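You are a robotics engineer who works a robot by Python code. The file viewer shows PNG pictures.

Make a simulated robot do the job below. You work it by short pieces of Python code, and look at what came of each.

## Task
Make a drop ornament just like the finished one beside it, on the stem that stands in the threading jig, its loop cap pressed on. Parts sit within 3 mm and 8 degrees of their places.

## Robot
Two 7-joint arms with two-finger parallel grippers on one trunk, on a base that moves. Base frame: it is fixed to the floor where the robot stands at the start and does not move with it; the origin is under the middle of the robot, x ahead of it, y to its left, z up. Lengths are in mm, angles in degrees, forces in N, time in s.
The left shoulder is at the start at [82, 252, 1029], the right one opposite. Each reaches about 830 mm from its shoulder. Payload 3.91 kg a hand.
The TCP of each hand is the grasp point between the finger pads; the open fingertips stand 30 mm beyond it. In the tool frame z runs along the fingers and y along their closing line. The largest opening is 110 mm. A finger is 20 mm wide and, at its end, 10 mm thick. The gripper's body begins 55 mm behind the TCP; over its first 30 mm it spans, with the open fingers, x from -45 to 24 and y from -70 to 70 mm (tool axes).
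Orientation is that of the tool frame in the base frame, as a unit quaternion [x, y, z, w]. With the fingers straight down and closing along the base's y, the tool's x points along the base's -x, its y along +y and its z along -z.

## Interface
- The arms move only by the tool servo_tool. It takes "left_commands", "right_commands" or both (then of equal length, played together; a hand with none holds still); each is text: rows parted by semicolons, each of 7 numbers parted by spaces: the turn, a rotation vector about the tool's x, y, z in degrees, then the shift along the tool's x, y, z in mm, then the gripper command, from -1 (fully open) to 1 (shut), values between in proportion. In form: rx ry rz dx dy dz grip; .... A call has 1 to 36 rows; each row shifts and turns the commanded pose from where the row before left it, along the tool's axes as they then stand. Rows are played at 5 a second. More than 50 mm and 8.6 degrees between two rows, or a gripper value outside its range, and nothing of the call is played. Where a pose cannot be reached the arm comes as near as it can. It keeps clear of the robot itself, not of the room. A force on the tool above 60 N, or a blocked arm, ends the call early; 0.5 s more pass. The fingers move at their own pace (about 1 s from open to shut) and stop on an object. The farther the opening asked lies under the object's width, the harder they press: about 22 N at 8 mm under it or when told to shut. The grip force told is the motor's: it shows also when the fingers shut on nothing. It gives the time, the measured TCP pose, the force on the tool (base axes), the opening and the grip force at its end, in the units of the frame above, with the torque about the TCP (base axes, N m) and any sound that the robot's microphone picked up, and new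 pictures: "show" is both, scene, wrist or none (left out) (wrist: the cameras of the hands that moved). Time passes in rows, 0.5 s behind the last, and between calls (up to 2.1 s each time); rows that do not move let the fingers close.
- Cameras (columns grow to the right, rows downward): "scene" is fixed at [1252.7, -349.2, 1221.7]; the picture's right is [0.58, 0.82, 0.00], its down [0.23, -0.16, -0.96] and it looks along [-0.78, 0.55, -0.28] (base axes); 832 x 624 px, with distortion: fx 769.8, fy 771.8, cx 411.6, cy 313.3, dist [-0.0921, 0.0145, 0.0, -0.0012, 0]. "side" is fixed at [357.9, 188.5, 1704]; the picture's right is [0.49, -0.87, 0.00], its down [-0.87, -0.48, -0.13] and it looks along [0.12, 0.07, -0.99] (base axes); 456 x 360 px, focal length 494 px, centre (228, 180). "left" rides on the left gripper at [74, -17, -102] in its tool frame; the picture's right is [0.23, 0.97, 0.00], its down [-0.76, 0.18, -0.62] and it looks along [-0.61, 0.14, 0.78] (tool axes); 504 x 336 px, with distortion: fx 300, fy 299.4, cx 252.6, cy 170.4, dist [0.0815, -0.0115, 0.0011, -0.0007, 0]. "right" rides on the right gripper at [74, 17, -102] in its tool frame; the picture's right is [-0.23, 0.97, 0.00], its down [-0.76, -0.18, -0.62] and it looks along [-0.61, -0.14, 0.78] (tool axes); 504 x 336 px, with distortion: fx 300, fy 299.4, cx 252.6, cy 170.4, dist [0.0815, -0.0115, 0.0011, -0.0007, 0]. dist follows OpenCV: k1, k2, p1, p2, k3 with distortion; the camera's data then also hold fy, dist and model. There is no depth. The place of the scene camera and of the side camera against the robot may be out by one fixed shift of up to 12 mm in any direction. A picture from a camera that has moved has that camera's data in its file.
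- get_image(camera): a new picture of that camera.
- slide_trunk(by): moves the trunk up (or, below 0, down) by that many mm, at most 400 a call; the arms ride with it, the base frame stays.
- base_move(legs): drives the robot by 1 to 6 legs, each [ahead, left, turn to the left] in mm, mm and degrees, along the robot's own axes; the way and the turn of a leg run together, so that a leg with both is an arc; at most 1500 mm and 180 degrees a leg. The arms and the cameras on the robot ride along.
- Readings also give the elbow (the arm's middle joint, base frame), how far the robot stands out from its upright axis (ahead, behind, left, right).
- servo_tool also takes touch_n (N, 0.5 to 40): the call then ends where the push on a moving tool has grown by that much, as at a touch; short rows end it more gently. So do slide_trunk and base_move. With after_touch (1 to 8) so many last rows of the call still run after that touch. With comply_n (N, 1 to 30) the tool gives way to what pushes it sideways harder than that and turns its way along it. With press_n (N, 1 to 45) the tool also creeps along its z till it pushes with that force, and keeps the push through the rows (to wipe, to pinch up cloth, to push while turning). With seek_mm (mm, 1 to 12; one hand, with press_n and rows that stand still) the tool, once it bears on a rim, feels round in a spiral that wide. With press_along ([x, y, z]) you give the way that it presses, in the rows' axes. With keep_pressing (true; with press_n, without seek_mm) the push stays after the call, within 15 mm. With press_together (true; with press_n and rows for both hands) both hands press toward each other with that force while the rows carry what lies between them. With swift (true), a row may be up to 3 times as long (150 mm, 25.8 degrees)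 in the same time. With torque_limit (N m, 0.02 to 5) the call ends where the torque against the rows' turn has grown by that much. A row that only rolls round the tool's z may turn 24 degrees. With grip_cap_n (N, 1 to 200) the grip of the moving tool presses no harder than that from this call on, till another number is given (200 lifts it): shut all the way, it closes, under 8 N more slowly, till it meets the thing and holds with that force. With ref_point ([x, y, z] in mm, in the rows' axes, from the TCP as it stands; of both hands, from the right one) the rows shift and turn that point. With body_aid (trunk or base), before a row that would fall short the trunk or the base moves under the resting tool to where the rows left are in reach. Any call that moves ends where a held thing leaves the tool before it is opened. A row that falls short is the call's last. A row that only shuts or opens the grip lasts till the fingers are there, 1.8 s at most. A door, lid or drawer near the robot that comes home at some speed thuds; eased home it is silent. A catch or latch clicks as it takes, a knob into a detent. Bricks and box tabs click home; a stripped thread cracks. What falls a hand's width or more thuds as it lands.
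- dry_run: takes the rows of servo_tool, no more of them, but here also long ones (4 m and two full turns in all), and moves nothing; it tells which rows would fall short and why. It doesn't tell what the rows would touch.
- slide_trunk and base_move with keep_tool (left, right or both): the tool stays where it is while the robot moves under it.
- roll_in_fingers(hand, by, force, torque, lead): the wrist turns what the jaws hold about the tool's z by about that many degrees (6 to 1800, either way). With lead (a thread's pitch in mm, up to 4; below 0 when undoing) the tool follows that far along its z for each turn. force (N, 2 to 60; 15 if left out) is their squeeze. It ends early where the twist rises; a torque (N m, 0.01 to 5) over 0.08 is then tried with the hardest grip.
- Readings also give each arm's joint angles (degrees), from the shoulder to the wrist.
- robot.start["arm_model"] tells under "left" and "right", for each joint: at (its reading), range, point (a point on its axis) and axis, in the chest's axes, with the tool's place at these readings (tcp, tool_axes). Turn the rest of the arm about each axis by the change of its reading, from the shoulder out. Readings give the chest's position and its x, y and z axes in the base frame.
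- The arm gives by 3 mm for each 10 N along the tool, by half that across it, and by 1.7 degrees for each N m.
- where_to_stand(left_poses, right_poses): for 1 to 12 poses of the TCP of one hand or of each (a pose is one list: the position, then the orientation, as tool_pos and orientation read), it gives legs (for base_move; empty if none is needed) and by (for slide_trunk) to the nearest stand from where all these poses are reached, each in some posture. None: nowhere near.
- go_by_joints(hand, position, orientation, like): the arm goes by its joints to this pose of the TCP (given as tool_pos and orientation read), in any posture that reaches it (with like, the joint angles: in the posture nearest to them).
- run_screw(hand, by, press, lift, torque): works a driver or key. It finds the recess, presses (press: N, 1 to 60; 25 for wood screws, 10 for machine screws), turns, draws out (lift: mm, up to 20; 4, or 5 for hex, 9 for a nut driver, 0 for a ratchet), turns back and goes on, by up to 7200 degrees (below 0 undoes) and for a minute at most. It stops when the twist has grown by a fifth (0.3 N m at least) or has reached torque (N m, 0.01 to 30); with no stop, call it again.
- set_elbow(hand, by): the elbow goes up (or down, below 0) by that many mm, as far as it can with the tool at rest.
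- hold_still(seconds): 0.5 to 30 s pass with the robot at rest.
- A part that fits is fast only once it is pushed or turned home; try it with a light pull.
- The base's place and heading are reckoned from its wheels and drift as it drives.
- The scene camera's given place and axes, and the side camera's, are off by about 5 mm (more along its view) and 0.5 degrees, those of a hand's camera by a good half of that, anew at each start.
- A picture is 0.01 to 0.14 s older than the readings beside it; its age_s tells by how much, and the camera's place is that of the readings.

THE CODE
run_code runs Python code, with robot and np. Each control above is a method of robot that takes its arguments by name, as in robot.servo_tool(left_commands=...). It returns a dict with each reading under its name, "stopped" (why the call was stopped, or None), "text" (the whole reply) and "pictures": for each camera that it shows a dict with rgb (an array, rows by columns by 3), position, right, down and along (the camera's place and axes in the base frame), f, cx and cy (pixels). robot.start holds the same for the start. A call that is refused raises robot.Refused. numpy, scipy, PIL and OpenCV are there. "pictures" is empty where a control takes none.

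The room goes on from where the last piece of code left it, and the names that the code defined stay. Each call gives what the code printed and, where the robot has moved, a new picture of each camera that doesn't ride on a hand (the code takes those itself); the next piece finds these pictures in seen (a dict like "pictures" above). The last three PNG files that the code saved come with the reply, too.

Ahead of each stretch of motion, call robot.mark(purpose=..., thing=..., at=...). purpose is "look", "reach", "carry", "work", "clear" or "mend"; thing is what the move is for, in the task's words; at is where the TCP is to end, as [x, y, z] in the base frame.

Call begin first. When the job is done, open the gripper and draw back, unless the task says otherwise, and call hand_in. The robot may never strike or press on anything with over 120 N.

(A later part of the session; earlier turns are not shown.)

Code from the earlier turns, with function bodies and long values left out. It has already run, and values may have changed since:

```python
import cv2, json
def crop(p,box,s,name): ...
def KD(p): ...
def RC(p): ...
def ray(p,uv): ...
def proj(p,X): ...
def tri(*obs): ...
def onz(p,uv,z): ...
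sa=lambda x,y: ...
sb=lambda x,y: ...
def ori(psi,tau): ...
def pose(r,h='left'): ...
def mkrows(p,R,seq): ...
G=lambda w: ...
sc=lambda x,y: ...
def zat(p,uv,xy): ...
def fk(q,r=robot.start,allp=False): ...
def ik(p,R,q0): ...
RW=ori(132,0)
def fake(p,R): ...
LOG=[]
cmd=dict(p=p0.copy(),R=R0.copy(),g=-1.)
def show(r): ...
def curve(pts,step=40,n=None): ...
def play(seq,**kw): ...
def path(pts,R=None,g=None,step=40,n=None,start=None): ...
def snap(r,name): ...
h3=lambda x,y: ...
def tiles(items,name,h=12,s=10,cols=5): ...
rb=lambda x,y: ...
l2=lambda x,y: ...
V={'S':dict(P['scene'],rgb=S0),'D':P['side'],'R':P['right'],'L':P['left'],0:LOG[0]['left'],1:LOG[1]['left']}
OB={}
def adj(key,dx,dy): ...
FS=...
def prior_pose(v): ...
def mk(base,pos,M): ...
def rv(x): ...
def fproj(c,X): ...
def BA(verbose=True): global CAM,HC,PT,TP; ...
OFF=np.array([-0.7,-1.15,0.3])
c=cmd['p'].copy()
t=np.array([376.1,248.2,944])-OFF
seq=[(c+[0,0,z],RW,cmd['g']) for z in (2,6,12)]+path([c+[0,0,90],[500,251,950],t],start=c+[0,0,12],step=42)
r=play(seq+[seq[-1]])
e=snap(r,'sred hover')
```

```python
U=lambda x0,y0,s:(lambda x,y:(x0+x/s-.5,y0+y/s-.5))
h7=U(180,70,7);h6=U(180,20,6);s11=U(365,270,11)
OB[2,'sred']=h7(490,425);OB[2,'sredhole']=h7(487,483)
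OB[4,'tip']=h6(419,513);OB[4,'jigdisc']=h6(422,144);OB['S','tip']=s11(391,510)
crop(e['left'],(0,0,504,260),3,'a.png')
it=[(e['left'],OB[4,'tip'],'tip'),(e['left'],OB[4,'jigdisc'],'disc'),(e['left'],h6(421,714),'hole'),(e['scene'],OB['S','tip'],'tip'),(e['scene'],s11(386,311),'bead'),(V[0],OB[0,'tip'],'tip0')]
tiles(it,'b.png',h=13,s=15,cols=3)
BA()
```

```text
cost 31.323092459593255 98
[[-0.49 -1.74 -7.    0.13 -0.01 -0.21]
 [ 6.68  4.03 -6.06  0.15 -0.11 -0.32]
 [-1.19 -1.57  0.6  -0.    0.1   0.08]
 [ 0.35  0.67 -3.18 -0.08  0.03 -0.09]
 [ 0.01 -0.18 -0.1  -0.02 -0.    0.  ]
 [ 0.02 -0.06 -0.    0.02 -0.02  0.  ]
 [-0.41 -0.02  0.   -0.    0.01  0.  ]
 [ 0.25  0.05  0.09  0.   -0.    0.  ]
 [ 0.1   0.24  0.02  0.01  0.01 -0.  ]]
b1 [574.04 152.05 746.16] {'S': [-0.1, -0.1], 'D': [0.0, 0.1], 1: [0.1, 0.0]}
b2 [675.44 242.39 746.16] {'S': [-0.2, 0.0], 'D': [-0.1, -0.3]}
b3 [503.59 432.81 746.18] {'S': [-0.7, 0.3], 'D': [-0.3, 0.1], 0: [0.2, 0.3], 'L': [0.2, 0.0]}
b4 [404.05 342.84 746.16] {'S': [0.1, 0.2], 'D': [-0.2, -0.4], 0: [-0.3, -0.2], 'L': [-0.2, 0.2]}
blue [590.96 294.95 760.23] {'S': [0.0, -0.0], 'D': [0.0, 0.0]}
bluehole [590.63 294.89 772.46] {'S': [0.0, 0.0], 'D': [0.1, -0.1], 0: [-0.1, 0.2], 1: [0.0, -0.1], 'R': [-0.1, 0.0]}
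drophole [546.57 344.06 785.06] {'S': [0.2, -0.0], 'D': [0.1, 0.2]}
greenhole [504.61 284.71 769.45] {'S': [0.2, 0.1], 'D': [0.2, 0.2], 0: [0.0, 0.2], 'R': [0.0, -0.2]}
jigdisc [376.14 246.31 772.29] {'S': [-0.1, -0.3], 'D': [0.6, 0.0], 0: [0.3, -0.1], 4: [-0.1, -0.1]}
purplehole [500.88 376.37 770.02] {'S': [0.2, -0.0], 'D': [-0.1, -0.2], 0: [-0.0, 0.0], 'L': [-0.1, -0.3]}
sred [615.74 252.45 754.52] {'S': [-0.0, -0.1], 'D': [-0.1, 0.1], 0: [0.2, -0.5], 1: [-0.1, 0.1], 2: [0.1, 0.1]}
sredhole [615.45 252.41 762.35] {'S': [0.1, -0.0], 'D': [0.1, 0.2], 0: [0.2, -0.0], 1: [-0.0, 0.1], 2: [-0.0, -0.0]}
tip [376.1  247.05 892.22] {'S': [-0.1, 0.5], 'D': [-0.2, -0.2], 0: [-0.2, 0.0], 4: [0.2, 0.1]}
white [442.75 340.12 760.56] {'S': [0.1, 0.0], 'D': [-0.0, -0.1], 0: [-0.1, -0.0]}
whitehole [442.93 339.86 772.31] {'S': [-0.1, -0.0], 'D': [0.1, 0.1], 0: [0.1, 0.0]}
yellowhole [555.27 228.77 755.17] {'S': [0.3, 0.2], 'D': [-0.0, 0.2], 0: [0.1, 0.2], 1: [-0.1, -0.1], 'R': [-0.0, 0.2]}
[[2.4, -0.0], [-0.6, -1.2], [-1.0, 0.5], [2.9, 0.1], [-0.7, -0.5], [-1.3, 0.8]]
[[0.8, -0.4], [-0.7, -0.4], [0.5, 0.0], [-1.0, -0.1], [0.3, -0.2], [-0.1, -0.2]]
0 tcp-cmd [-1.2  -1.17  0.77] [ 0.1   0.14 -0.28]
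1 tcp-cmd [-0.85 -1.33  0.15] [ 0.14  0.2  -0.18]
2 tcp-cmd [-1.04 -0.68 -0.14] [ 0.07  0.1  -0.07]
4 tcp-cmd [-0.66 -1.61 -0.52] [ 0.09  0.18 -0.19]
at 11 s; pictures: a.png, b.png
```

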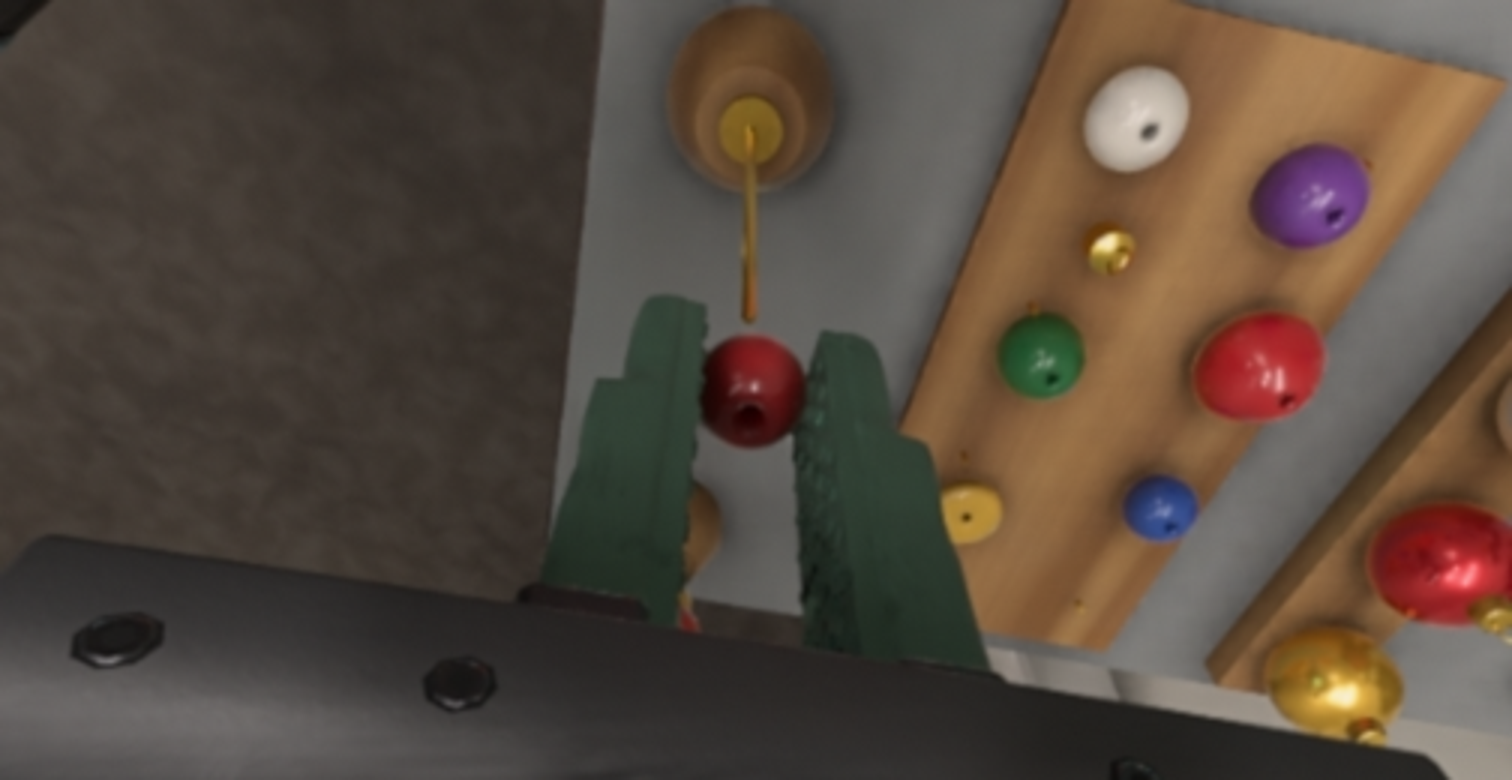

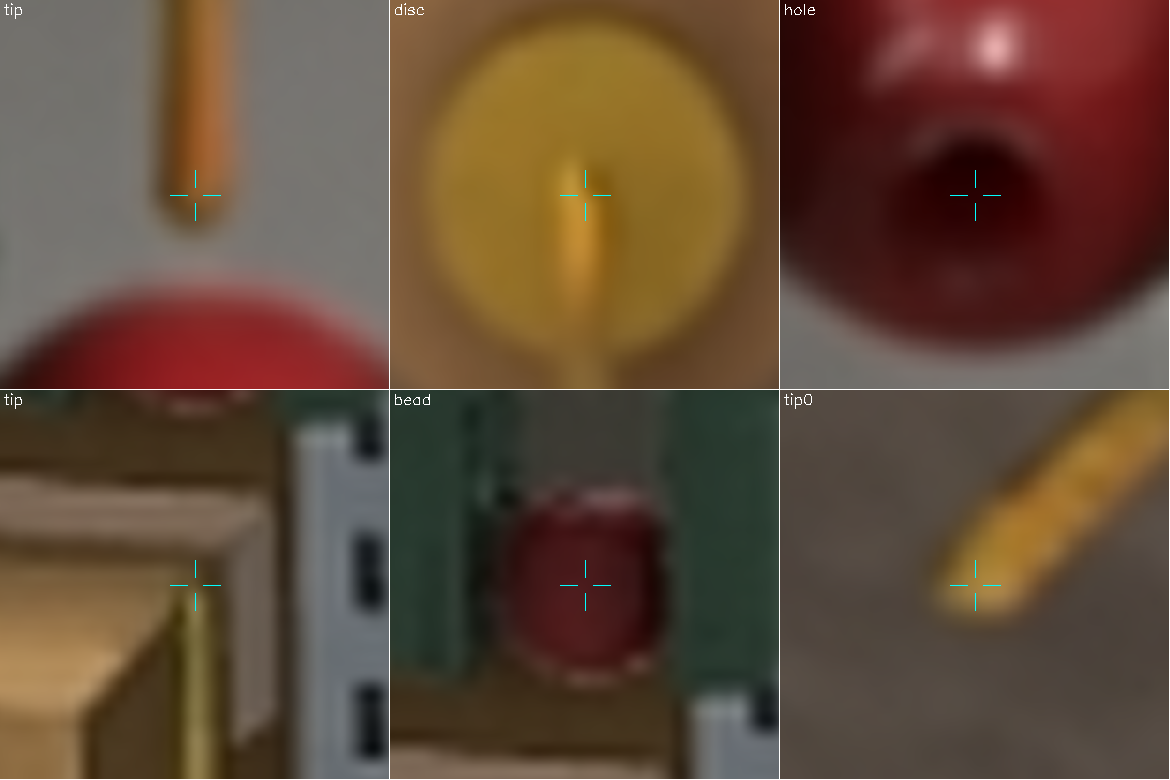

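```python
for k,uv in dict(whitehole=(1149,131),purplehole=(1334,215),greenhole=(1052,379),drophole=(1287,400),yellowhole=(966,517),bluehole=(1172,525),b3=(1503,83),b2=(1103,650)).items(): OB[4,k]=h3(*uv)
adj((4,'jigdisc'),0,-.1)
FS.append((4,(-10,-8.8,30),s11(298,383)));FS.append((4,(-10,8.8,30),s11(446,392)))
BA()
def hand_z(uv,z):
    return onz(HC,uv,z)
p,R=TP[2]; bz=(R.T@(PT['sred']-p)); hz=R.T@(PT['sredhole']-p); print('in tool at grasp',bz,hz)
b=hand_z(h6(423,662),bz[2]); hh=hand_z(h6(420,715),hz[2]); print('now',b,hh)
p,R=TP[4]; print('bead world',p+R@b,'tri',tri((CAM[4],h6(423,662)),(CAM['S'],s11(386,311))),'tip',PT['tip'],tri((CAM[4],OB[4,'tip']),(CAM['S'],OB['S','tip'])),'tip in tool',R.T@(PT['tip']-p), R.T@(PT['jigdisc']-p))
```

```text
cost 40.1289088825166 118
[[ 0.02 -1.69 -5.73  0.17  0.01 -0.29]
 [ 5.81  4.18 -6.51  0.12 -0.13 -0.35]
 [-1.05 -1.41  0.35 -0.01  0.08  0.08]
 [ 0.48  0.25 -3.7  -0.1  -0.05 -0.15]
 [ 0.12 -0.19 -0.05 -0.03 -0.02 -0.01]
 [ 0.02 -0.2  -0.07  0.   -0.01 -0.01]
 [-0.4   0.03  0.04  0.    0.01 -0.  ]
 [ 0.27  0.16  0.06  0.   -0.    0.  ]
 [-0.03  0.21  0.02  0.04  0.    0.02]]
b1 [573.79 151.97 746.06] {'S': [-0.1, 0.1], 'D': [0.1, 0.1], 1: [0.1, -0.1]}
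b2 [674.92 242.46 745.94] {'S': [-0.4, 0.0], 'D': [-0.2, -0.1], 4: [0.2, 0.3]}
b3 [503.84 432.58 745.98] {'S': [-0.7, 0.4], 'D': [-0.1, 0.1], 0: [-0.1, 0.6], 'L': [0.0, 0.1], 4: [0.3, -0.3]}
b4 [403.88 342.85 746.02] {'S': [0.2, 0.3], 'D': [-0.2, -0.3], 0: [-0.3, -0.2], 'L': [-0.2, 0.2]}
blue [590.82 294.97 760.23] {'S': [-0.0, 0.0], 'D': [-0.0, -0.0]}
bluehole [590.49 295.06 772.54] {'S': [0.1, -0.0], 'D': [0.0, -0.2], 0: [-0.0, 0.0], 1: [0.1, -0.1], 'R': [-0.0, -0.0], 4: [-0.5, 0.2]}
drophole [546.54 344.18 785.17] {'S': [0.2, -0.1], 'D': [0.0, 0.1], 4: [-0.1, -0.0]}
greenhole [504.54 284.71 769.72] {'S': [0.3, -0.0], 'D': [0.2, 0.1], 0: [0.1, 0.3], 'R': [0.0, -0.1], 4: [-0.1, -0.2]}
jigdisc [375.83 246.54 772.48] {'S': [-0.0, -0.4], 'D': [0.5, 0.1], 0: [0.4, -0.2], 4: [-0.2, -0.0]}
purplehole [500.77 376.39 769.97] {'S': [0.2, -0.0], 'D': [-0.1, -0.2], 0: [-0.1, -0.0], 'L': [-0.1, -0.3], 4: [0.0, 0.1]}
sred [615.63 252.47 754.6 ] {'S': [-0.0, -0.1], 'D': [-0.1, 0.1], 0: [0.2, -0.6], 1: [-0.2, 0.1], 2: [0.1, 0.1]}
sredhole [615.34 252.42 762.45] {'S': [0.1, -0.1], 'D': [0.1, 0.2], 0: [0.2, -0.0], 1: [-0.1, 0.1], 2: [0.0, -0.1]}
tip [375.77 247.11 892.55] {'S': [-0.2, 0.5], 'D': [-0.2, -0.1], 0: [-0.2, -0.0], 4: [0.2, 0.1]}
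white [442.6  340.15 760.6 ] {'S': [0.1, 0.0], 'D': [-0.0, -0.1], 0: [-0.1, -0.0]}
whitehole [442.8  339.87 772.37] {'S': [-0.1, -0.0], 'D': [0.1, 0.1], 0: [0.1, 0.0], 4: [-0.0, -0.0]}
yellowhole [555.03 228.84 755.38] {'S': [0.3, 0.1], 'D': [-0.1, 0.2], 0: [0.1, 0.2], 1: [-0.1, -0.0], 'R': [-0.0, 0.1], 4: [-0.0, -0.1]}
[[2.8, 0.1], [-0.5, -1.2], [-0.8, 0.4], [3.6, 0.4], [-0.9, -0.6], [-1.4, 0.6]]
[[0.6, -0.2], [-0.9, -0.2], [0.6, 0.1], [-1.0, -0.0], [0.2, -0.1], [-0.2, -0.2], [0.9, -0.3], [-0.6, -0.4]]
0 tcp-cmd [-1.2  -1.31  0.71] [ 0.08  0.15 -0.3 ]
1 tcp-cmd [-0.84 -1.28  0.19] [ 0.15  0.2  -0.19]
2 tcp-cmd [-1.02 -0.57 -0.17] [ 0.07  0.1  -0.07]
4 tcp-cmd [-0.8  -1.63 -0.52] [ 0.13  0.17 -0.17]
in tool at grasp [-0.6765705  -0.35466128 23.43399155] [-0.50277719 -0.60883768 15.58241663]
now [-0.35678166 -0.22171204 23.43399155] [-0.5804738  -0.38723911 15.58241663]
bead world [376.00757395 247.35590011 919.74265303] tri (array([375.7, 247.3, 920.2]), [0.2, 0.2]) tip [375.76703029 247.10917027 892.54541723] (array([375.5, 247.4, 893.1]), [0.2, 0.2]) tip in tool [-0.47821263 -0.54657293 50.63119898] [ -1.37634243  -0.79314648 170.69334006]
at 11 s; pictures: none, as the robot has not moved
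```

```python
robot.mark(purpose='carry',thing='small red bead',at=[375.8,247,843.5])
c=cmd['p'].copy(); d=RW@[-0.25,-0.4,0]; g=cmd['g']
zs=[4,9,13,16,18,20,22,25,29]+list(np.linspace(34,100,15))
seq=[(c+d+[0,-0.35*max(0,z-25)/75,-z],RW,g) for z in zs]
r=play(seq,touch_n=3); print(r['text'][-300:])
e=snap(r,'sred down'); crop(e['left'],(160,40,350,240),5,'a.png'); crop(e['scene'],(360,295,445,425),7,'b.png')
```

```text
t 16.6 stop None pos [376.7 248.4 843.4] cmd [376.7 248.5 843.7] rot err [ 0.09  0.21 -0.16] F [0.5, 0.0, 0.3] T [0.01, -0.01, 0.01] w 17.6 gf 13.0 q [-25.8, 121.7, 57.1, 136.2, 96.1, -74.7, 24.4] base [-2.8, -1.2, -0.2] chest [65.9, -0.6, 1040.3]
 joints allow a turn about the tool's z of: [190.0, -150.0]
trunk travel left (down, up): [-289.0, 225.0]
robot x, y, heading: [-2.8, -1.2, -0.2]
stands out: [491.0, 317.0, 595.0, 319.0]
chest position: [65.9, -0.6, 1040.3]
chest axes: [[0.8273, 0.0, -0.5618], [0.0, 1.0, 0.0], [0.5618, 0.0, 0.8273]]
5 sred down cam in tool [  72.19  -18.01 -103.11] rot [ 0.    0.07 -0.07]
at 17 s; pictures: scene, side, a.png, b.png
```

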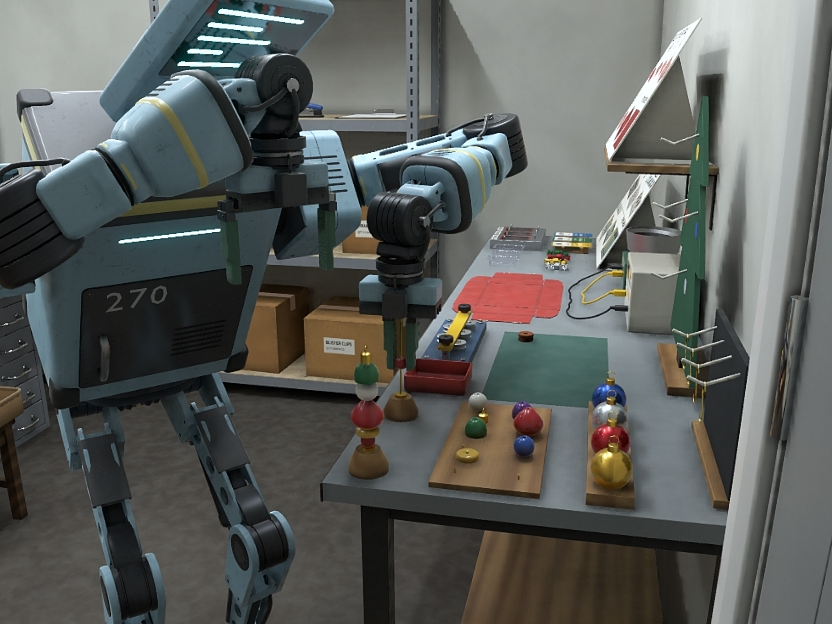

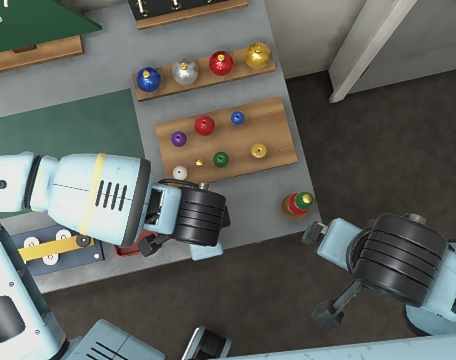

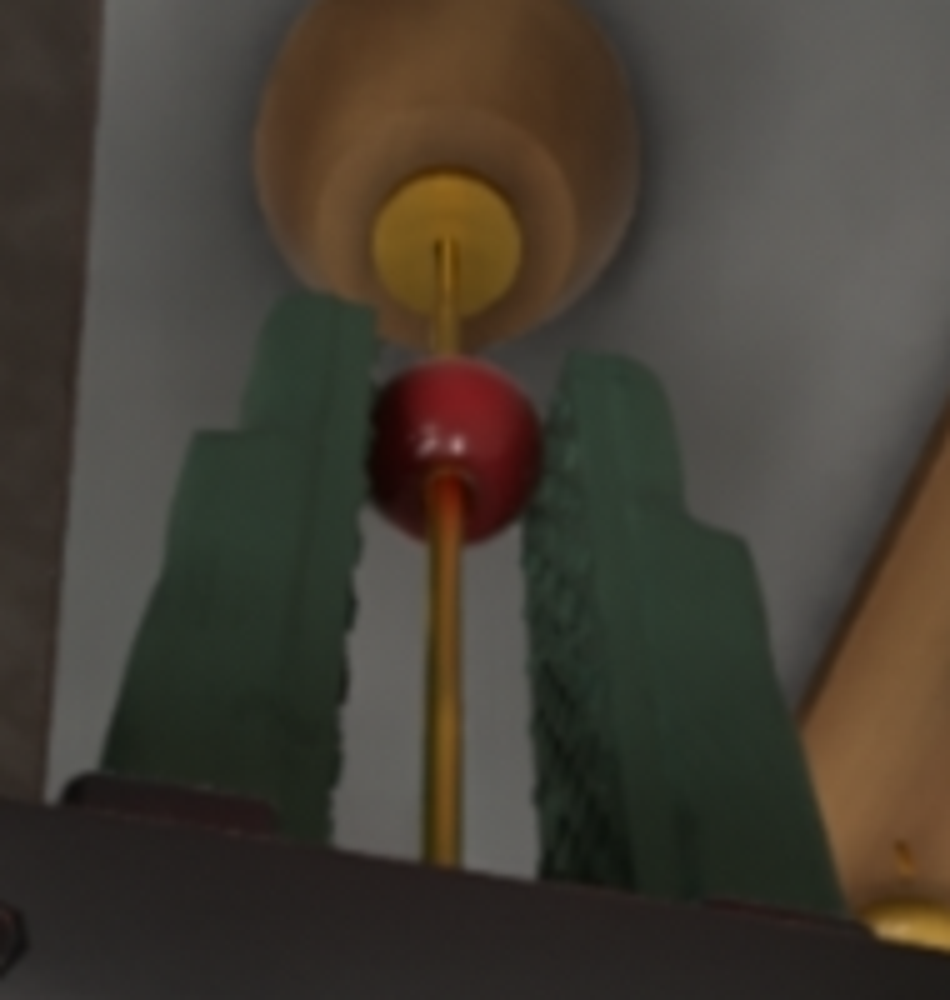

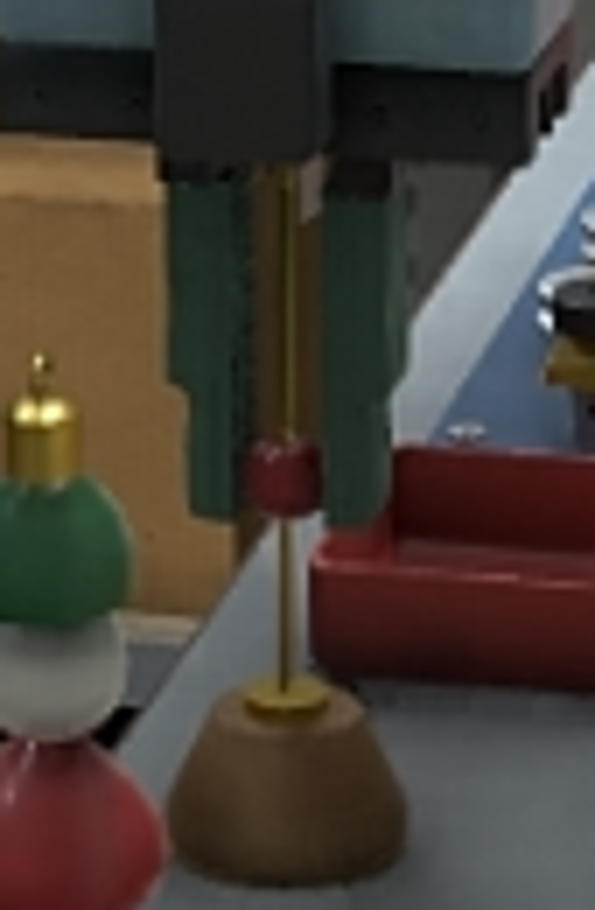

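```python
robot.mark(purpose='clear',thing='small red bead',at=[376,247,862])
c=cmd['p'].copy()
r=play([(c,RW,G(24)),(c,RW,G(32)),(c+[0,0,5],RW,G(46)),(c+[0,0,18],RW,G(46))]); print([l for l in r['text'].split('\n') if 'sound' in l or 'hear' in l])
OFF=np.array([-0.95,-0.9,0.0])
robot.mark(purpose='reach',thing='yellow disc bead',at=[555,228.8,777.2])
t=np.array([555.03,228.84,777.2])-OFF
seq=path([c+[4,-4,100],[470,238,925],t+[0,0,90],t+[0,0,10]],g=G(46),step=42)[:-1]+[(t+[0,0,z],RW,G(46)) for z in (6,2,0)]
r=play(seq)
e=snap(r,'at yellow'); crop(e['left'],(180,70,330,180),7,'a.png'); crop(e['scene'],(370,370,510,480),7,'b.png')
print((fproj(HC,[[0,0,26.2],[0,0,21.8]])-[179.5,69.5])*7)
```

```text
t 18.4 stop None pos [377.1 247.6 861.3] cmd [376.7 248.5 861.7] rot err [ 0.09  0.21 -0.16] F [-0.3, -0.1, -0.1] T [-0.01, -0.01, -0.01] w 45.5 gf 0.1 q [-23.2, 121.4, 58.2, 136.1, 99.3, -76.3, 23.6] base [-2.8, -1.2, -0.2] chest [65.8, -0.6, 1040.3]
[]
t 21.5 stop None pos [555.2 230.2 779. ] cmd [556.  229.7 777.2] rot err [ 0.09  0.21 -0.16] F [0.6, 0.1, 2.0] T [-0.06, -0.01, 0.03] w 45.5 gf 0.0 q [-41.0, 142.8, 57.6, 94.6, 100.9, -66.5, 3.6] base [-2.8, -1.2, -0.2] chest [65.1, 1.2, 1040.6]
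6 at yellow cam in tool [  72.14  -17.65 -101.81] rot [-0.01  0.08 -0.08]
[[497.74748984 398.85290907]
 [497.63270477 430.6576186 ]]
at 21 s; pictures: scene, side, a.png, b.png
```

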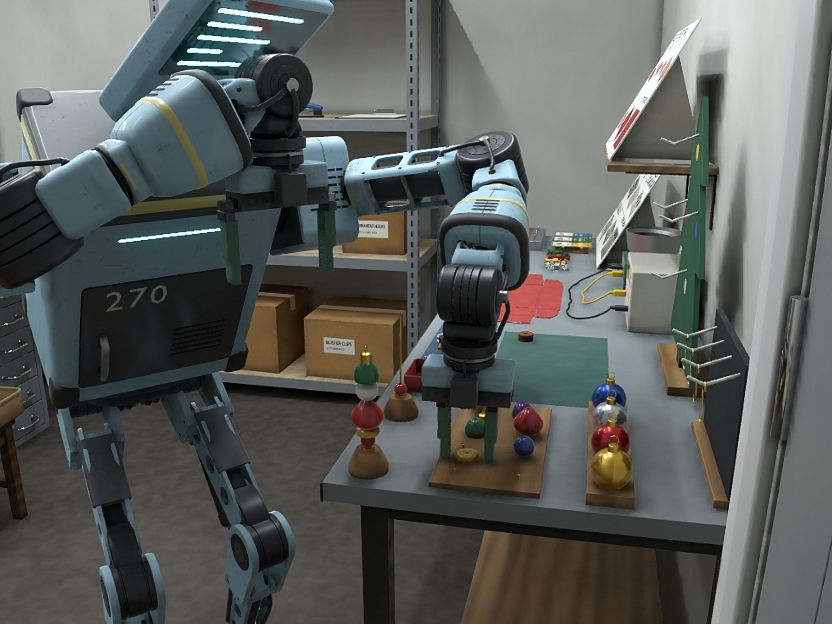

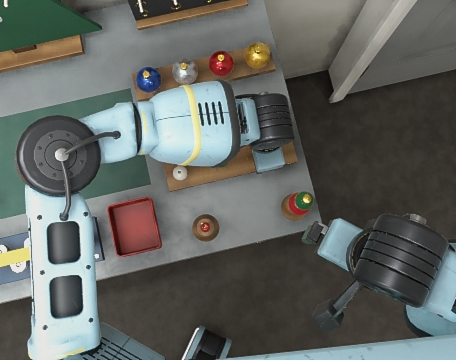

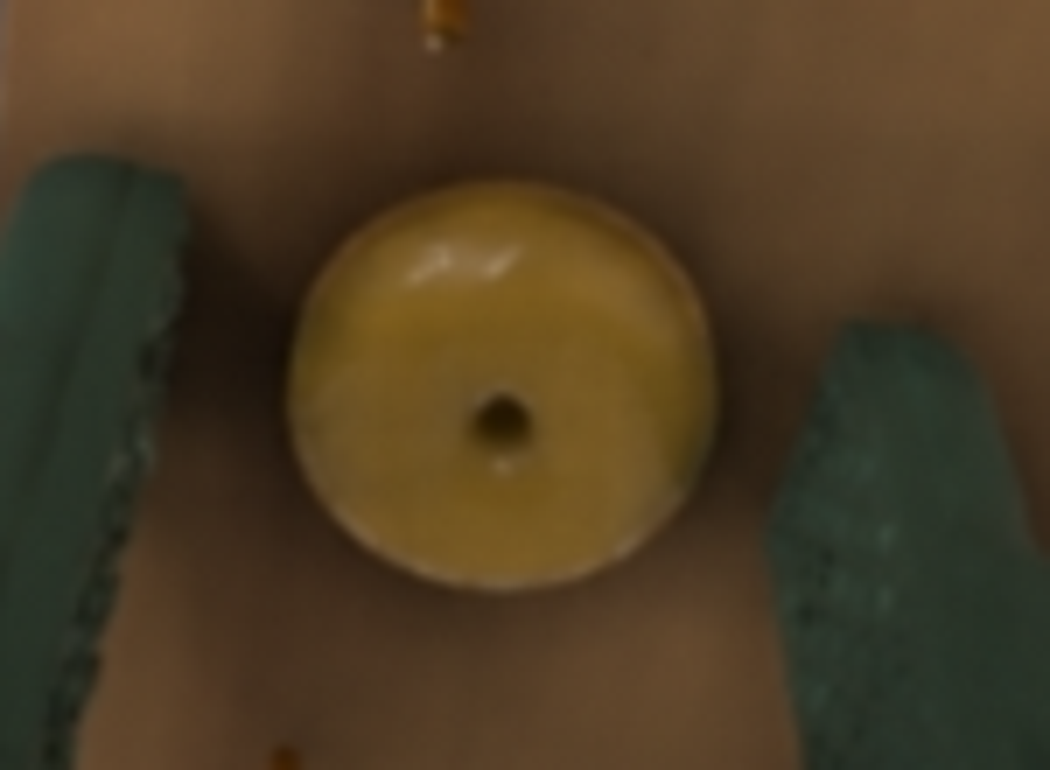

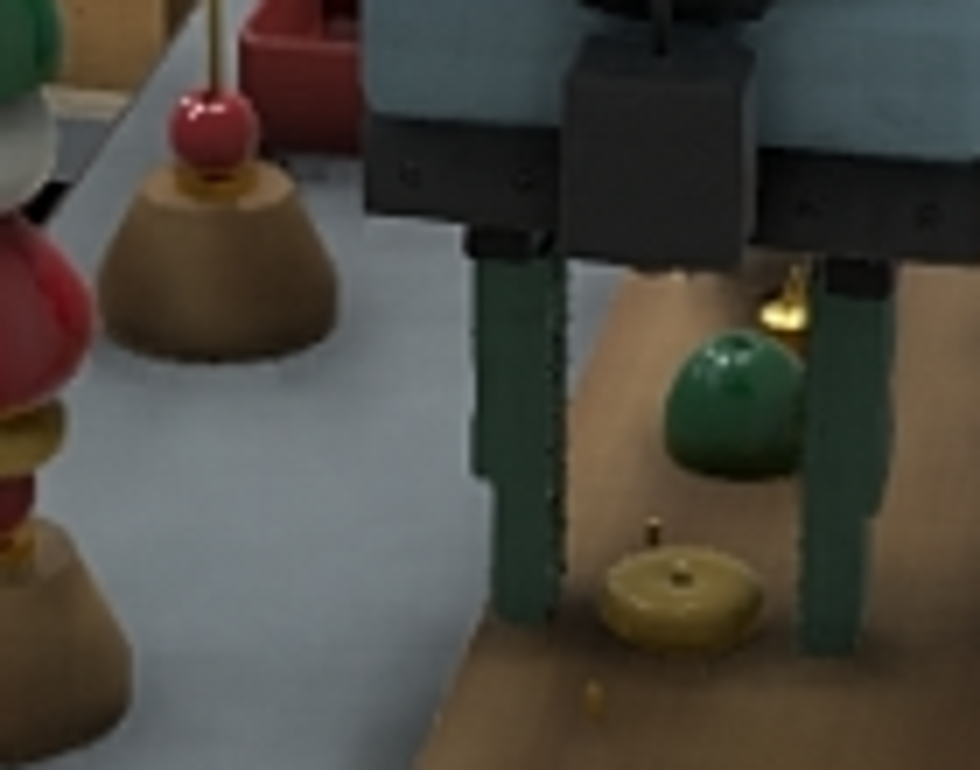

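```python
robot.mark(purpose='reach',thing='yellow disc bead',at=[555,228.8,777.2])
r=play([(cmd['p'],RW,G(w)) for w in (40,35,35)]); print([l for l in r['text'].split('\n') if 'mean' in l])
e=snap(r,'at yellow 2'); crop(e['left'],(180,70,330,180),7,'a.png')
```

```text
t 22.2 stop None pos [555.2 230.  779. ] cmd [556.  229.7 777.2] rot err [ 0.05  0.1  -0.16] F [0.3, 0.7, 2.5] T [0.01, 0.01, 0.01] w 35.2 gf 0.0 q [-41.0, 142.8, 57.6, 94.6, 100.9, -66.4, 3.6] base [-2.8, -1.2, -0.2] chest [65.0, 1.2, 1040.6]
['left_mean force: [-0.2, 0.01, 2.09]', 'right_mean force: [-0.26, -0.07, 0.01]']
7 at yellow 2 cam in tool [  72.17  -17.51 -101.85] rot [-0.09  0.07 -0.09]
at 22 s; pictures: scene, side, a.png
```

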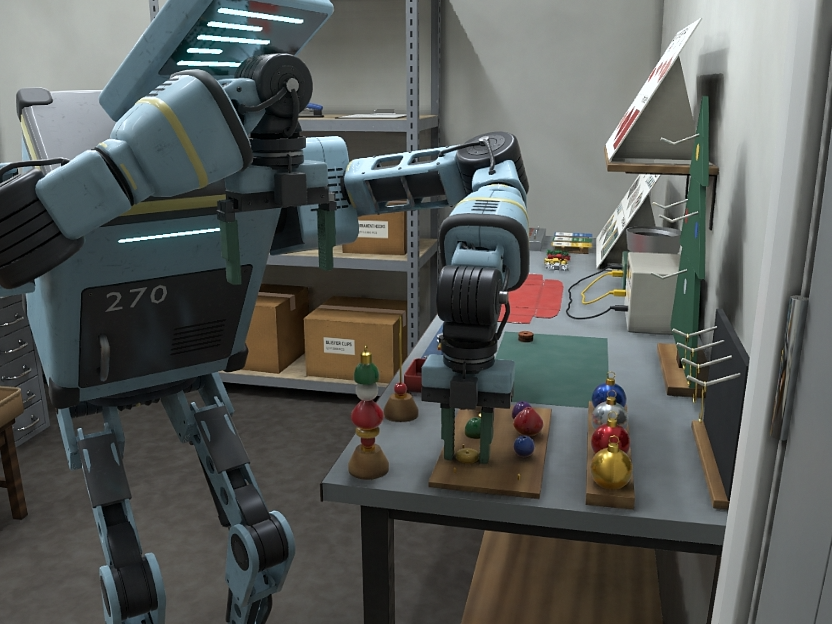

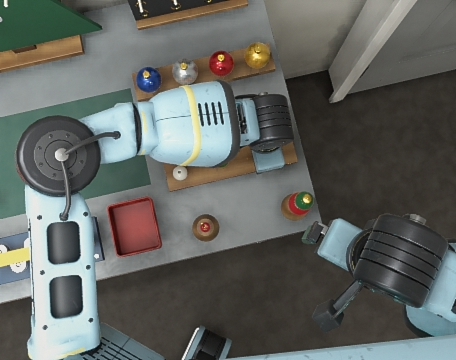

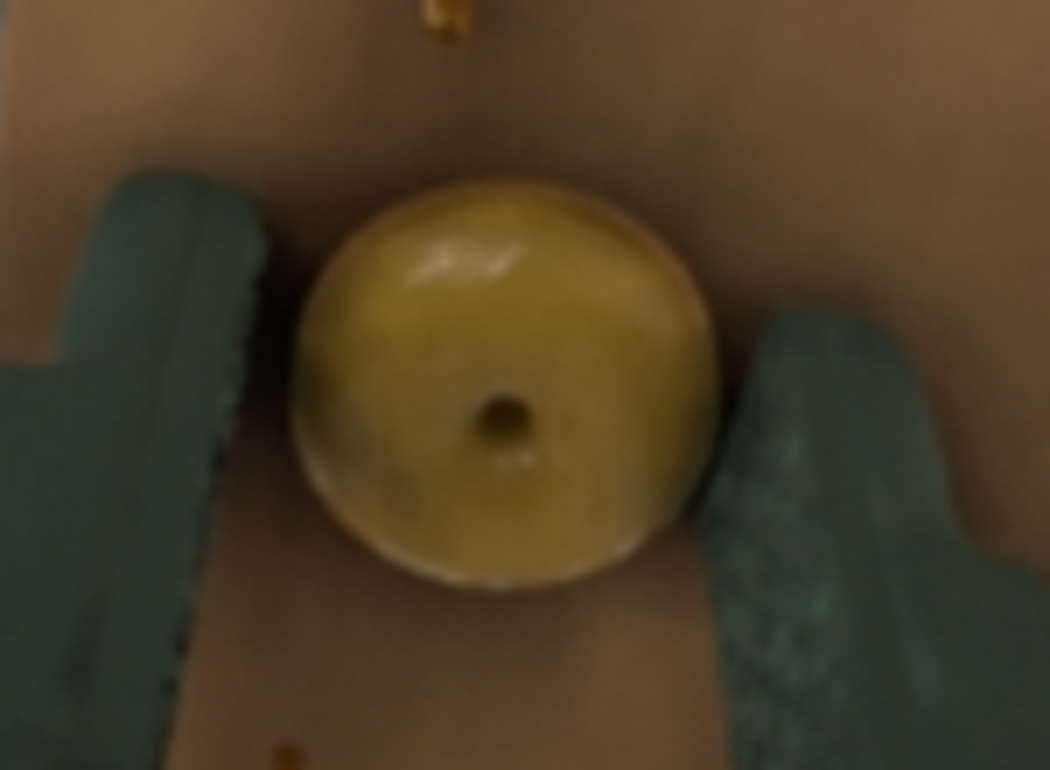

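```python
robot.mark(purpose='reach',thing='yellow disc bead',at=[555,228.8,778.2])
c=cmd['p']+[0,0,1.0]+RW@[0,0.3,0]
r=play([(c,RW,G(w)) for w in (35,28,20,18,18)]); print([l for l in r['text'].split('\n') if 'mean' in l])
e=snap(r,'grip yellow'); crop(e['left'],(180,70,330,180),7,'a.png'); crop(e['scene'],(430,425,510,480),11,'b.png')
```

```text
t 23.5 stop None pos [557.3 230.1 777.5] cmd [556.2 229.9 778.2] rot err [ 0.05  0.1  -0.16] F [0.6, -0.6, 0.0] T [-0.02, 0.0, 0.0] w 29.3 gf 13.7 q [-41.0, 142.7, 57.6, 94.6, 100.9, -66.4, 3.4] base [-2.8, -1.2, -0.2] chest [65.2, 1.2, 1040.6]
['left_mean force: [0.07, -0.09, 0.36]', 'right_mean force: [0.02, -0.1, 0.02]']
8 grip yellow cam in tool [  73.82  -19.66 -103.15] rot [-0.01  0.19 -0.12]
at 24 s; pictures: scene, side, a.png, b.png
```

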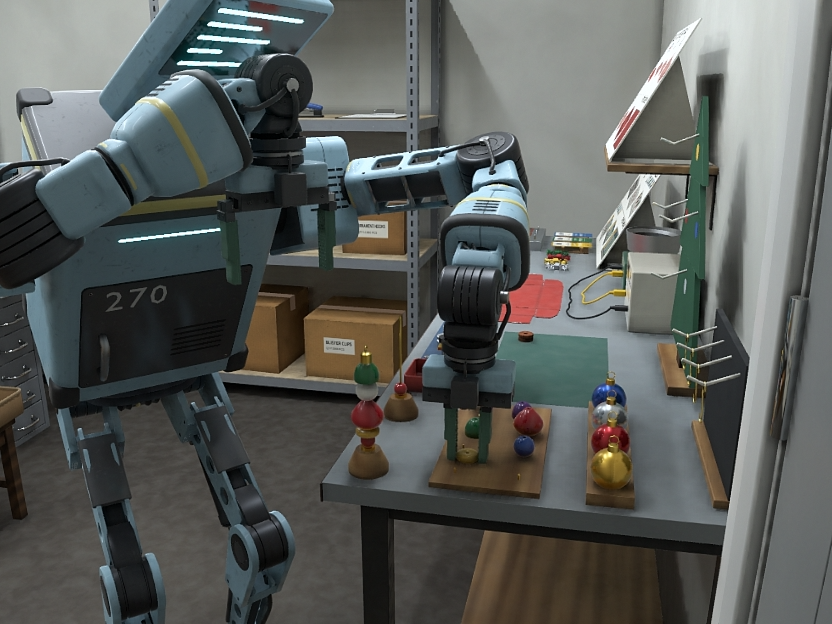

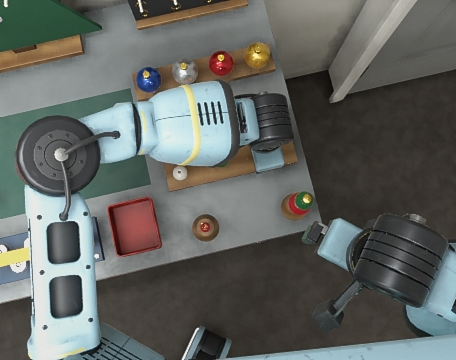

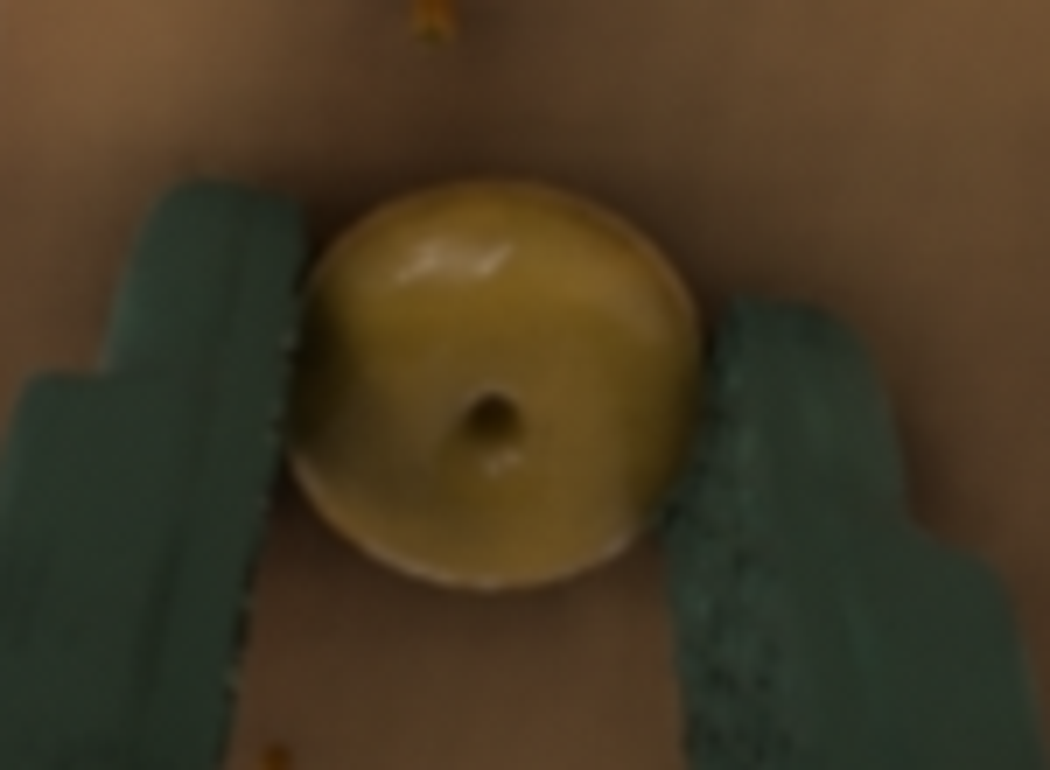

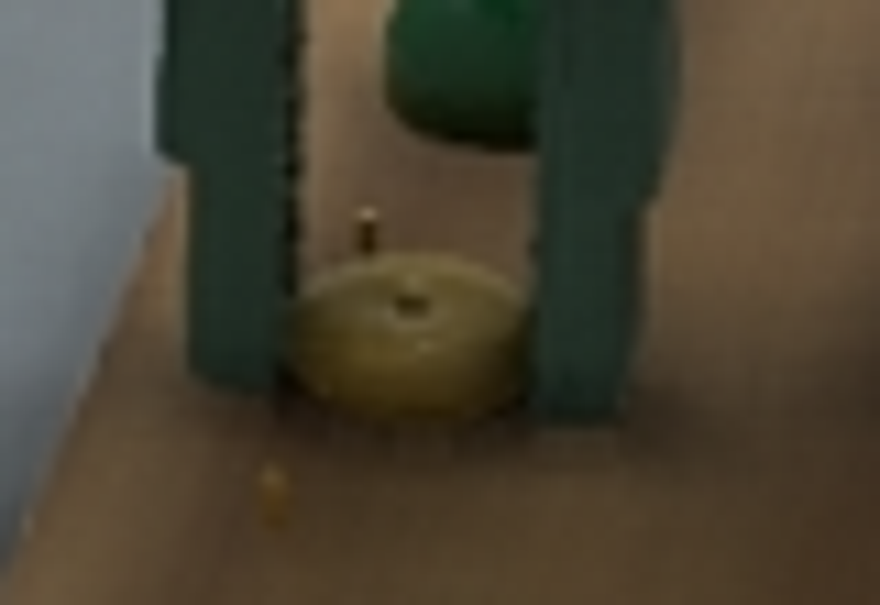

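```python
robot.mark(purpose='carry',thing='yellow disc bead',at=[376,247.2,962])
def carry(t,via):
    c=cmd['p'].copy()
    seq=[(c+[0,0,z],RW,cmd['g']) for z in (2,6,12)]+path([c+[0,0,100],via,t],start=c+[0,0,12],step=42)
    return play(seq+[seq[-1]])
r=carry(np.array([377.0,248.6,962]),[470,240,964])
e=snap(r,'yellow hover'); crop(e['left'],(180,20,330,170),6,'a.png'); crop(e['scene'],(365,260,435,340),11,'b.png')
```

```text
t 26.7 stop None pos [377.2 248.6 963.2] cmd [377.  248.6 962. ] rot err [ 0.    0.   -0.16] F [0.1, -0.6, 0.3] T [0.02, 0.01, 0.02] w 29.3 gf 14.7 q [-12.3, 121.5, 66.2, 131.3, 115.6, -87.0, 19.2] base [-2.8, -1.2, -0.2] chest [66.1, 0.3, 1040.2]
9 yellow hover cam in tool [  73.13  -18.41 -101.2 ] rot [-0.11  0.01 -0.08]
at 27 s; pictures: scene, side, a.png, b.png
```

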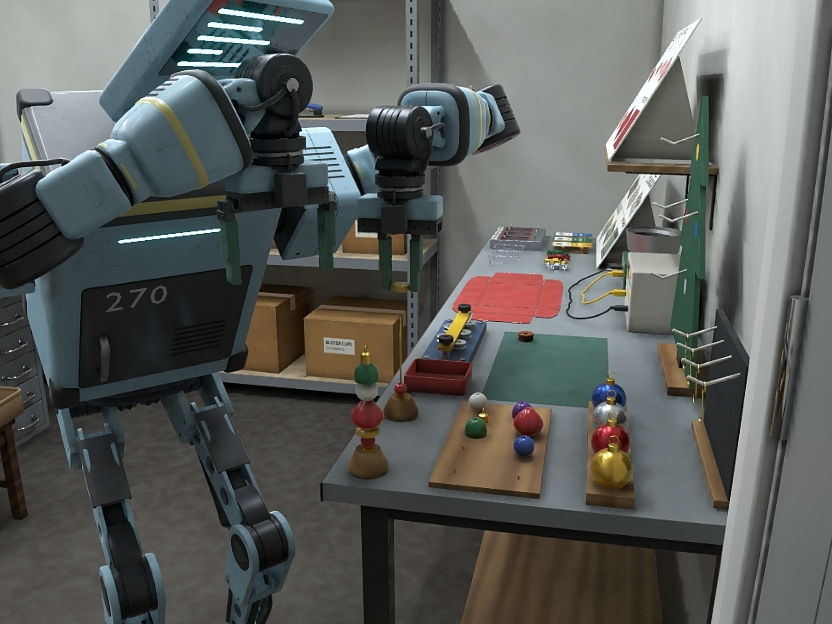

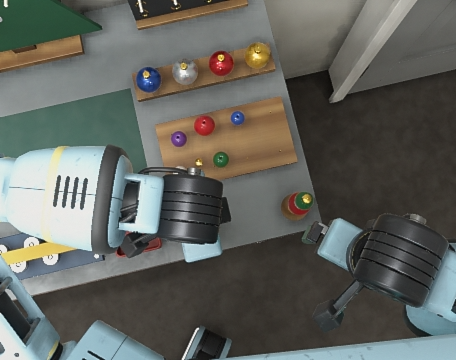

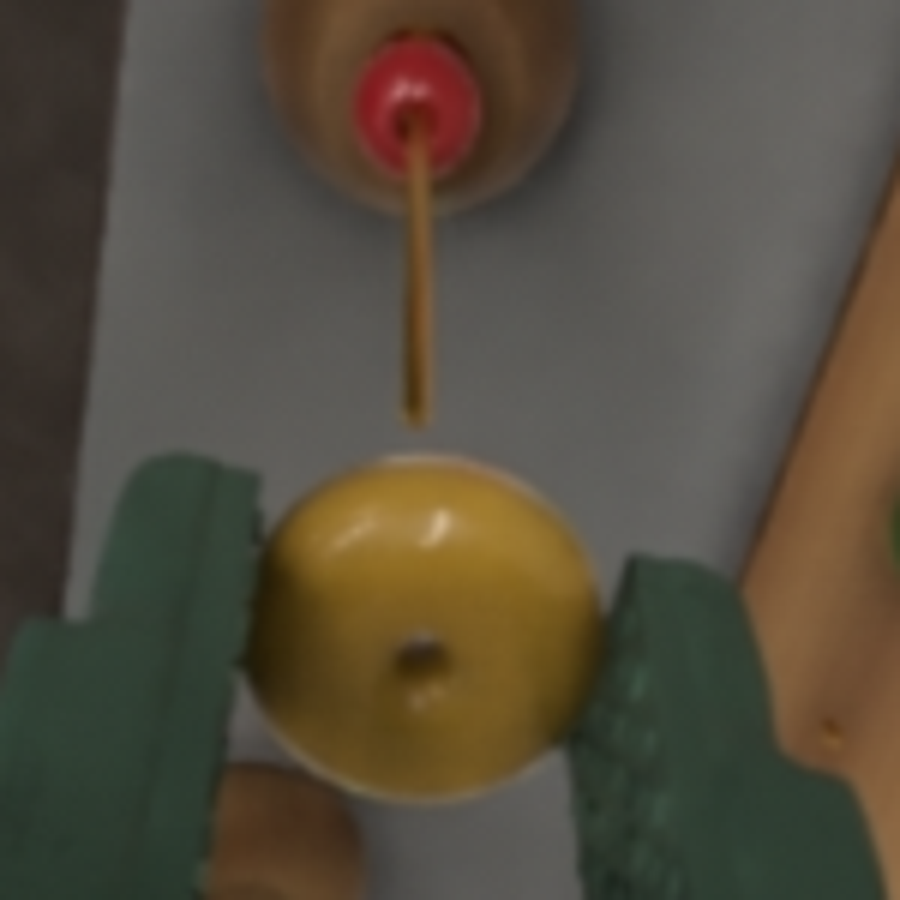

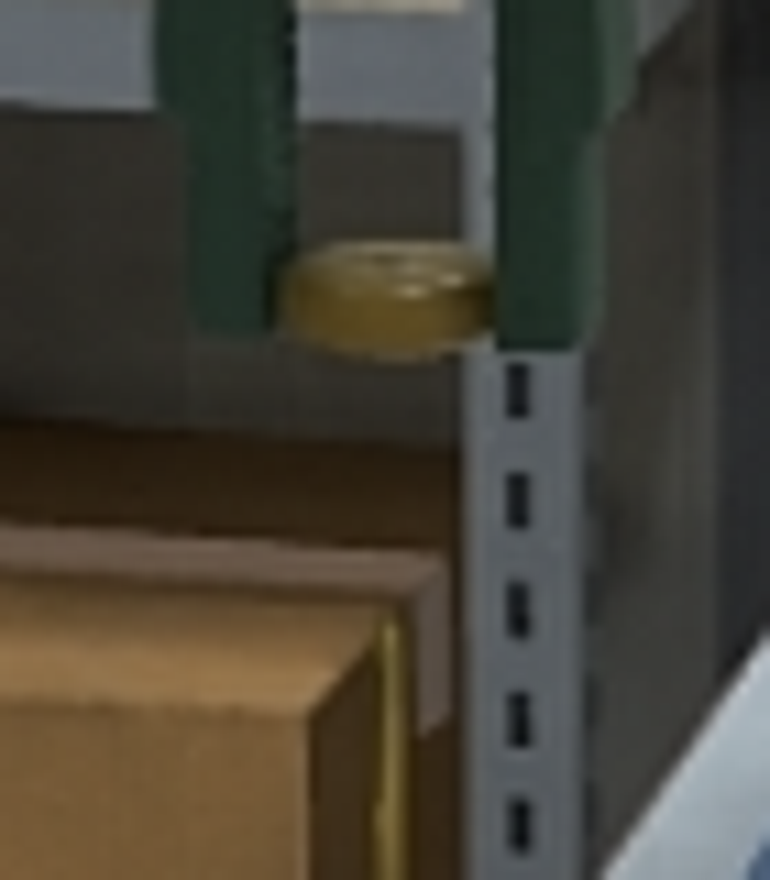

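```python
def camof(v):
    p,R=prior_pose(v); M=np.array([HC['right'],HC['down'],HC['along']])@R.T
    return mk(LOG[v]['left'],p+R@HC['position'],M)
def blob(p,uv,rad=2.5):
    g=cv2.GaussianBlur(np.asarray(p['rgb'],np.float32).max(2),(0,0),1.1); s=10
    t=cv2.warpAffine(g,np.array([[1/s,0,uv[0]-rad],[0,1/s,uv[1]-rad]]),(int(2*rad*s),)*2,flags=cv2.INTER_CUBIC|cv2.WARP_INVERSE_MAP)
    w=np.maximum(0,t.min()+.3*(np.median(t)-t.min())-t); yy,xx=np.indices(t.shape)
    return (uv[0]-rad+(w*xx).sum()/w.sum()/s,uv[1]-rad+(w*yy).sum()/w.sum()/s)
def addview(v,keys):
    c=camof(v)
    for k in keys: OB[v,k]=blob(c,fproj(c,PT[k]))
addview(9,['whitehole','purplehole','greenhole','drophole','bluehole'])
OB[9,'tip']=h6(416,416); OB[7,'yellowhole']=h7(504,418)
s11b=U(365,260,11)
FS.append((9,(-10,-14.65,30),s11b(262,338)));FS.append((9,(-10,14.65,30),s11b(497,349)))
BA()
hh=hand_z(h6(422,658),22.2); cc=hand_z(h6(423,626),26.2); print(hh,cc)
p,R=TP[9]; print('disc world',p+R@cc,p+R@hh,'tri',tri((CAM[9],h6(423,626)),(CAM['S'],s11b(387,301))),'tip',PT['tip'],tri((CAM[9],OB[9,'tip']),(CAM['S'],OB['S','tip'])),'tip in tool',R.T@(PT['tip']-p))
tiles([(CAM[9],uv,k) for (v,k),uv in OB.items() if v==9],'a.png',h=9,cols=6)
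```

```text
cost 45.139526802616466 136
[[-0.39 -1.31 -6.3   0.16  0.01 -0.23]
 [ 5.37  4.27 -6.93  0.08 -0.15 -0.33]
 [-0.9  -1.25  0.29  0.02  0.06  0.09]
 [ 0.47  0.12 -3.49 -0.07 -0.09 -0.17]
 [ 0.14 -0.27 -0.04 -0.04 -0.02 -0.01]
 [ 0.02 -0.11 -0.11  0.01 -0.02 -0.  ]
 [-0.24  0.21  0.05  0.01  0.01 -0.01]
 [ 0.47  0.31  0.09  0.   -0.01  0.  ]
 [ 0.01  0.36 -0.08  0.05  0.    0.03]
 [-0.48 -0.45 -0.06 -0.    0.01  0.  ]
 [ 0.07 -0.05  0.17  0.   -0.   -0.01]]
b1 [574.02 152.27 746.08] {'S': [-0.1, 0.1], 'D': [0.0, 0.1], 1: [0.1, -0.0]}
b2 [675.07 242.7  746.  ] {'S': [-0.3, 0.1], 'D': [-0.2, -0.1], 4: [0.2, 0.3]}
b3 [503.98 432.69 746.03] {'S': [-0.7, 0.5], 'D': [-0.1, 0.1], 0: [-0.1, 0.6], 'L': [0.0, 0.1], 4: [0.3, -0.3]}
b4 [404.07 343.01 746.06] {'S': [0.2, 0.3], 'D': [-0.2, -0.3], 0: [-0.3, -0.2], 'L': [-0.2, 0.2]}
blue [590.95 295.16 760.32] {'S': [0.0, -0.0], 'D': [0.0, 0.0]}
bluehole [590.65 295.23 772.73] {'S': [0.1, -0.1], 'D': [0.0, -0.2], 0: [0.0, 0.1], 1: [0.2, -0.1], 'R': [-0.0, 0.0], 4: [-0.4, 0.3], 9: [-0.2, -0.2]}
drophole [546.57 344.27 785.17] {'S': [0.2, -0.1], 'D': [0.1, 0.2], 4: [-0.2, -0.1], 9: [0.2, 0.1]}
greenhole [504.73 284.88 769.77] {'S': [0.3, -0.0], 'D': [0.2, 0.1], 0: [0.1, 0.3], 'R': [-0.0, -0.1], 4: [-0.1, -0.2], 9: [-0.0, -0.1]}
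jigdisc [376.05 246.71 772.35] {'S': [-0.0, -0.4], 'D': [0.5, 0.0], 0: [0.3, -0.2], 4: [-0.2, -0.0]}
purplehole [500.86 376.52 770.  ] {'S': [0.1, -0.0], 'D': [-0.1, -0.2], 0: [-0.1, -0.1], 'L': [-0.1, -0.3], 4: [0.0, 0.1], 9: [0.1, 0.1]}
sred [615.78 252.65 754.68] {'S': [-0.0, -0.1], 'D': [-0.1, 0.1], 0: [0.2, -0.6], 1: [-0.2, 0.1], 2: [0.1, 0.1]}
sredhole [615.48 252.6  762.53] {'S': [0.1, -0.1], 'D': [0.2, 0.2], 0: [0.2, -0.1], 1: [-0.1, 0.1], 2: [0.0, -0.0]}
tip [375.86 247.26 892.35] {'S': [-0.2, 0.5], 'D': [-0.2, -0.1], 0: [-0.2, -0.0], 4: [0.3, 0.1], 9: [-0.1, 0.0]}
white [442.78 340.29 760.62] {'S': [0.1, 0.0], 'D': [-0.0, -0.1], 0: [-0.1, -0.0]}
whitehole [442.94 340.04 772.38] {'S': [-0.1, -0.0], 'D': [0.0, 0.1], 0: [0.1, -0.0], 4: [0.1, -0.1], 9: [-0.1, 0.1]}
yellowhole [555.31 229.12 755.44] {'S': [0.4, 0.0], 'D': [-0.1, 0.2], 0: [0.1, 0.2], 1: [-0.0, -0.0], 'R': [0.0, 0.1], 4: [0.1, -0.1], 7: [-0.2, -0.0]}
[[2.8, 0.1], [-0.4, -1.2], [-0.7, 0.4], [3.5, 0.4], [-0.8, -0.6], [-1.3, 0.6]]
[[0.7, -0.2], [-0.9, -0.2], [0.6, 0.2], [-0.9, 0.0], [0.2, -0.2], [-0.2, -0.2], [0.9, -0.4], [-0.5, -0.5], [0.4, 0.1], [-0.8, 0.2]]
0 tcp-cmd [-1.2  -1.22  0.67] [ 0.09  0.15 -0.29]
1 tcp-cmd [-0.68 -1.1   0.2 ] [ 0.15  0.19 -0.19]
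2 tcp-cmd [-0.82 -0.42 -0.14] [ 0.08  0.1  -0.07]
4 tcp-cmd [-0.75 -1.48 -0.63] [ 0.13  0.17 -0.16]
7 tcp-cmd [-0.73 -0.93  1.7 ] [-0.02  0.12 -0.2 ]
9 tcp-cmd [ 0.09 -0.68  0.96] [-0.04  0.04 -0.21]
[ 0.72941359 -0.57191231 22.2       ] [ 1.4181917 -0.6552372 26.2      ]
disc world [375.64304401 248.5181649  936.7602612 ] [376.16690451 248.06300184 940.76023058] tri (array([375.8, 247.9, 936. ]), [0.4, 0.4]) tip [375.86140733 247.25730462 892.3514565 ] (array([375.7, 247.5, 892.9]), [0.1, 0.1]) tip in tool [ 0.33601873 -1.28925041 70.60952955]
at 27 s; pictures: a.png
```

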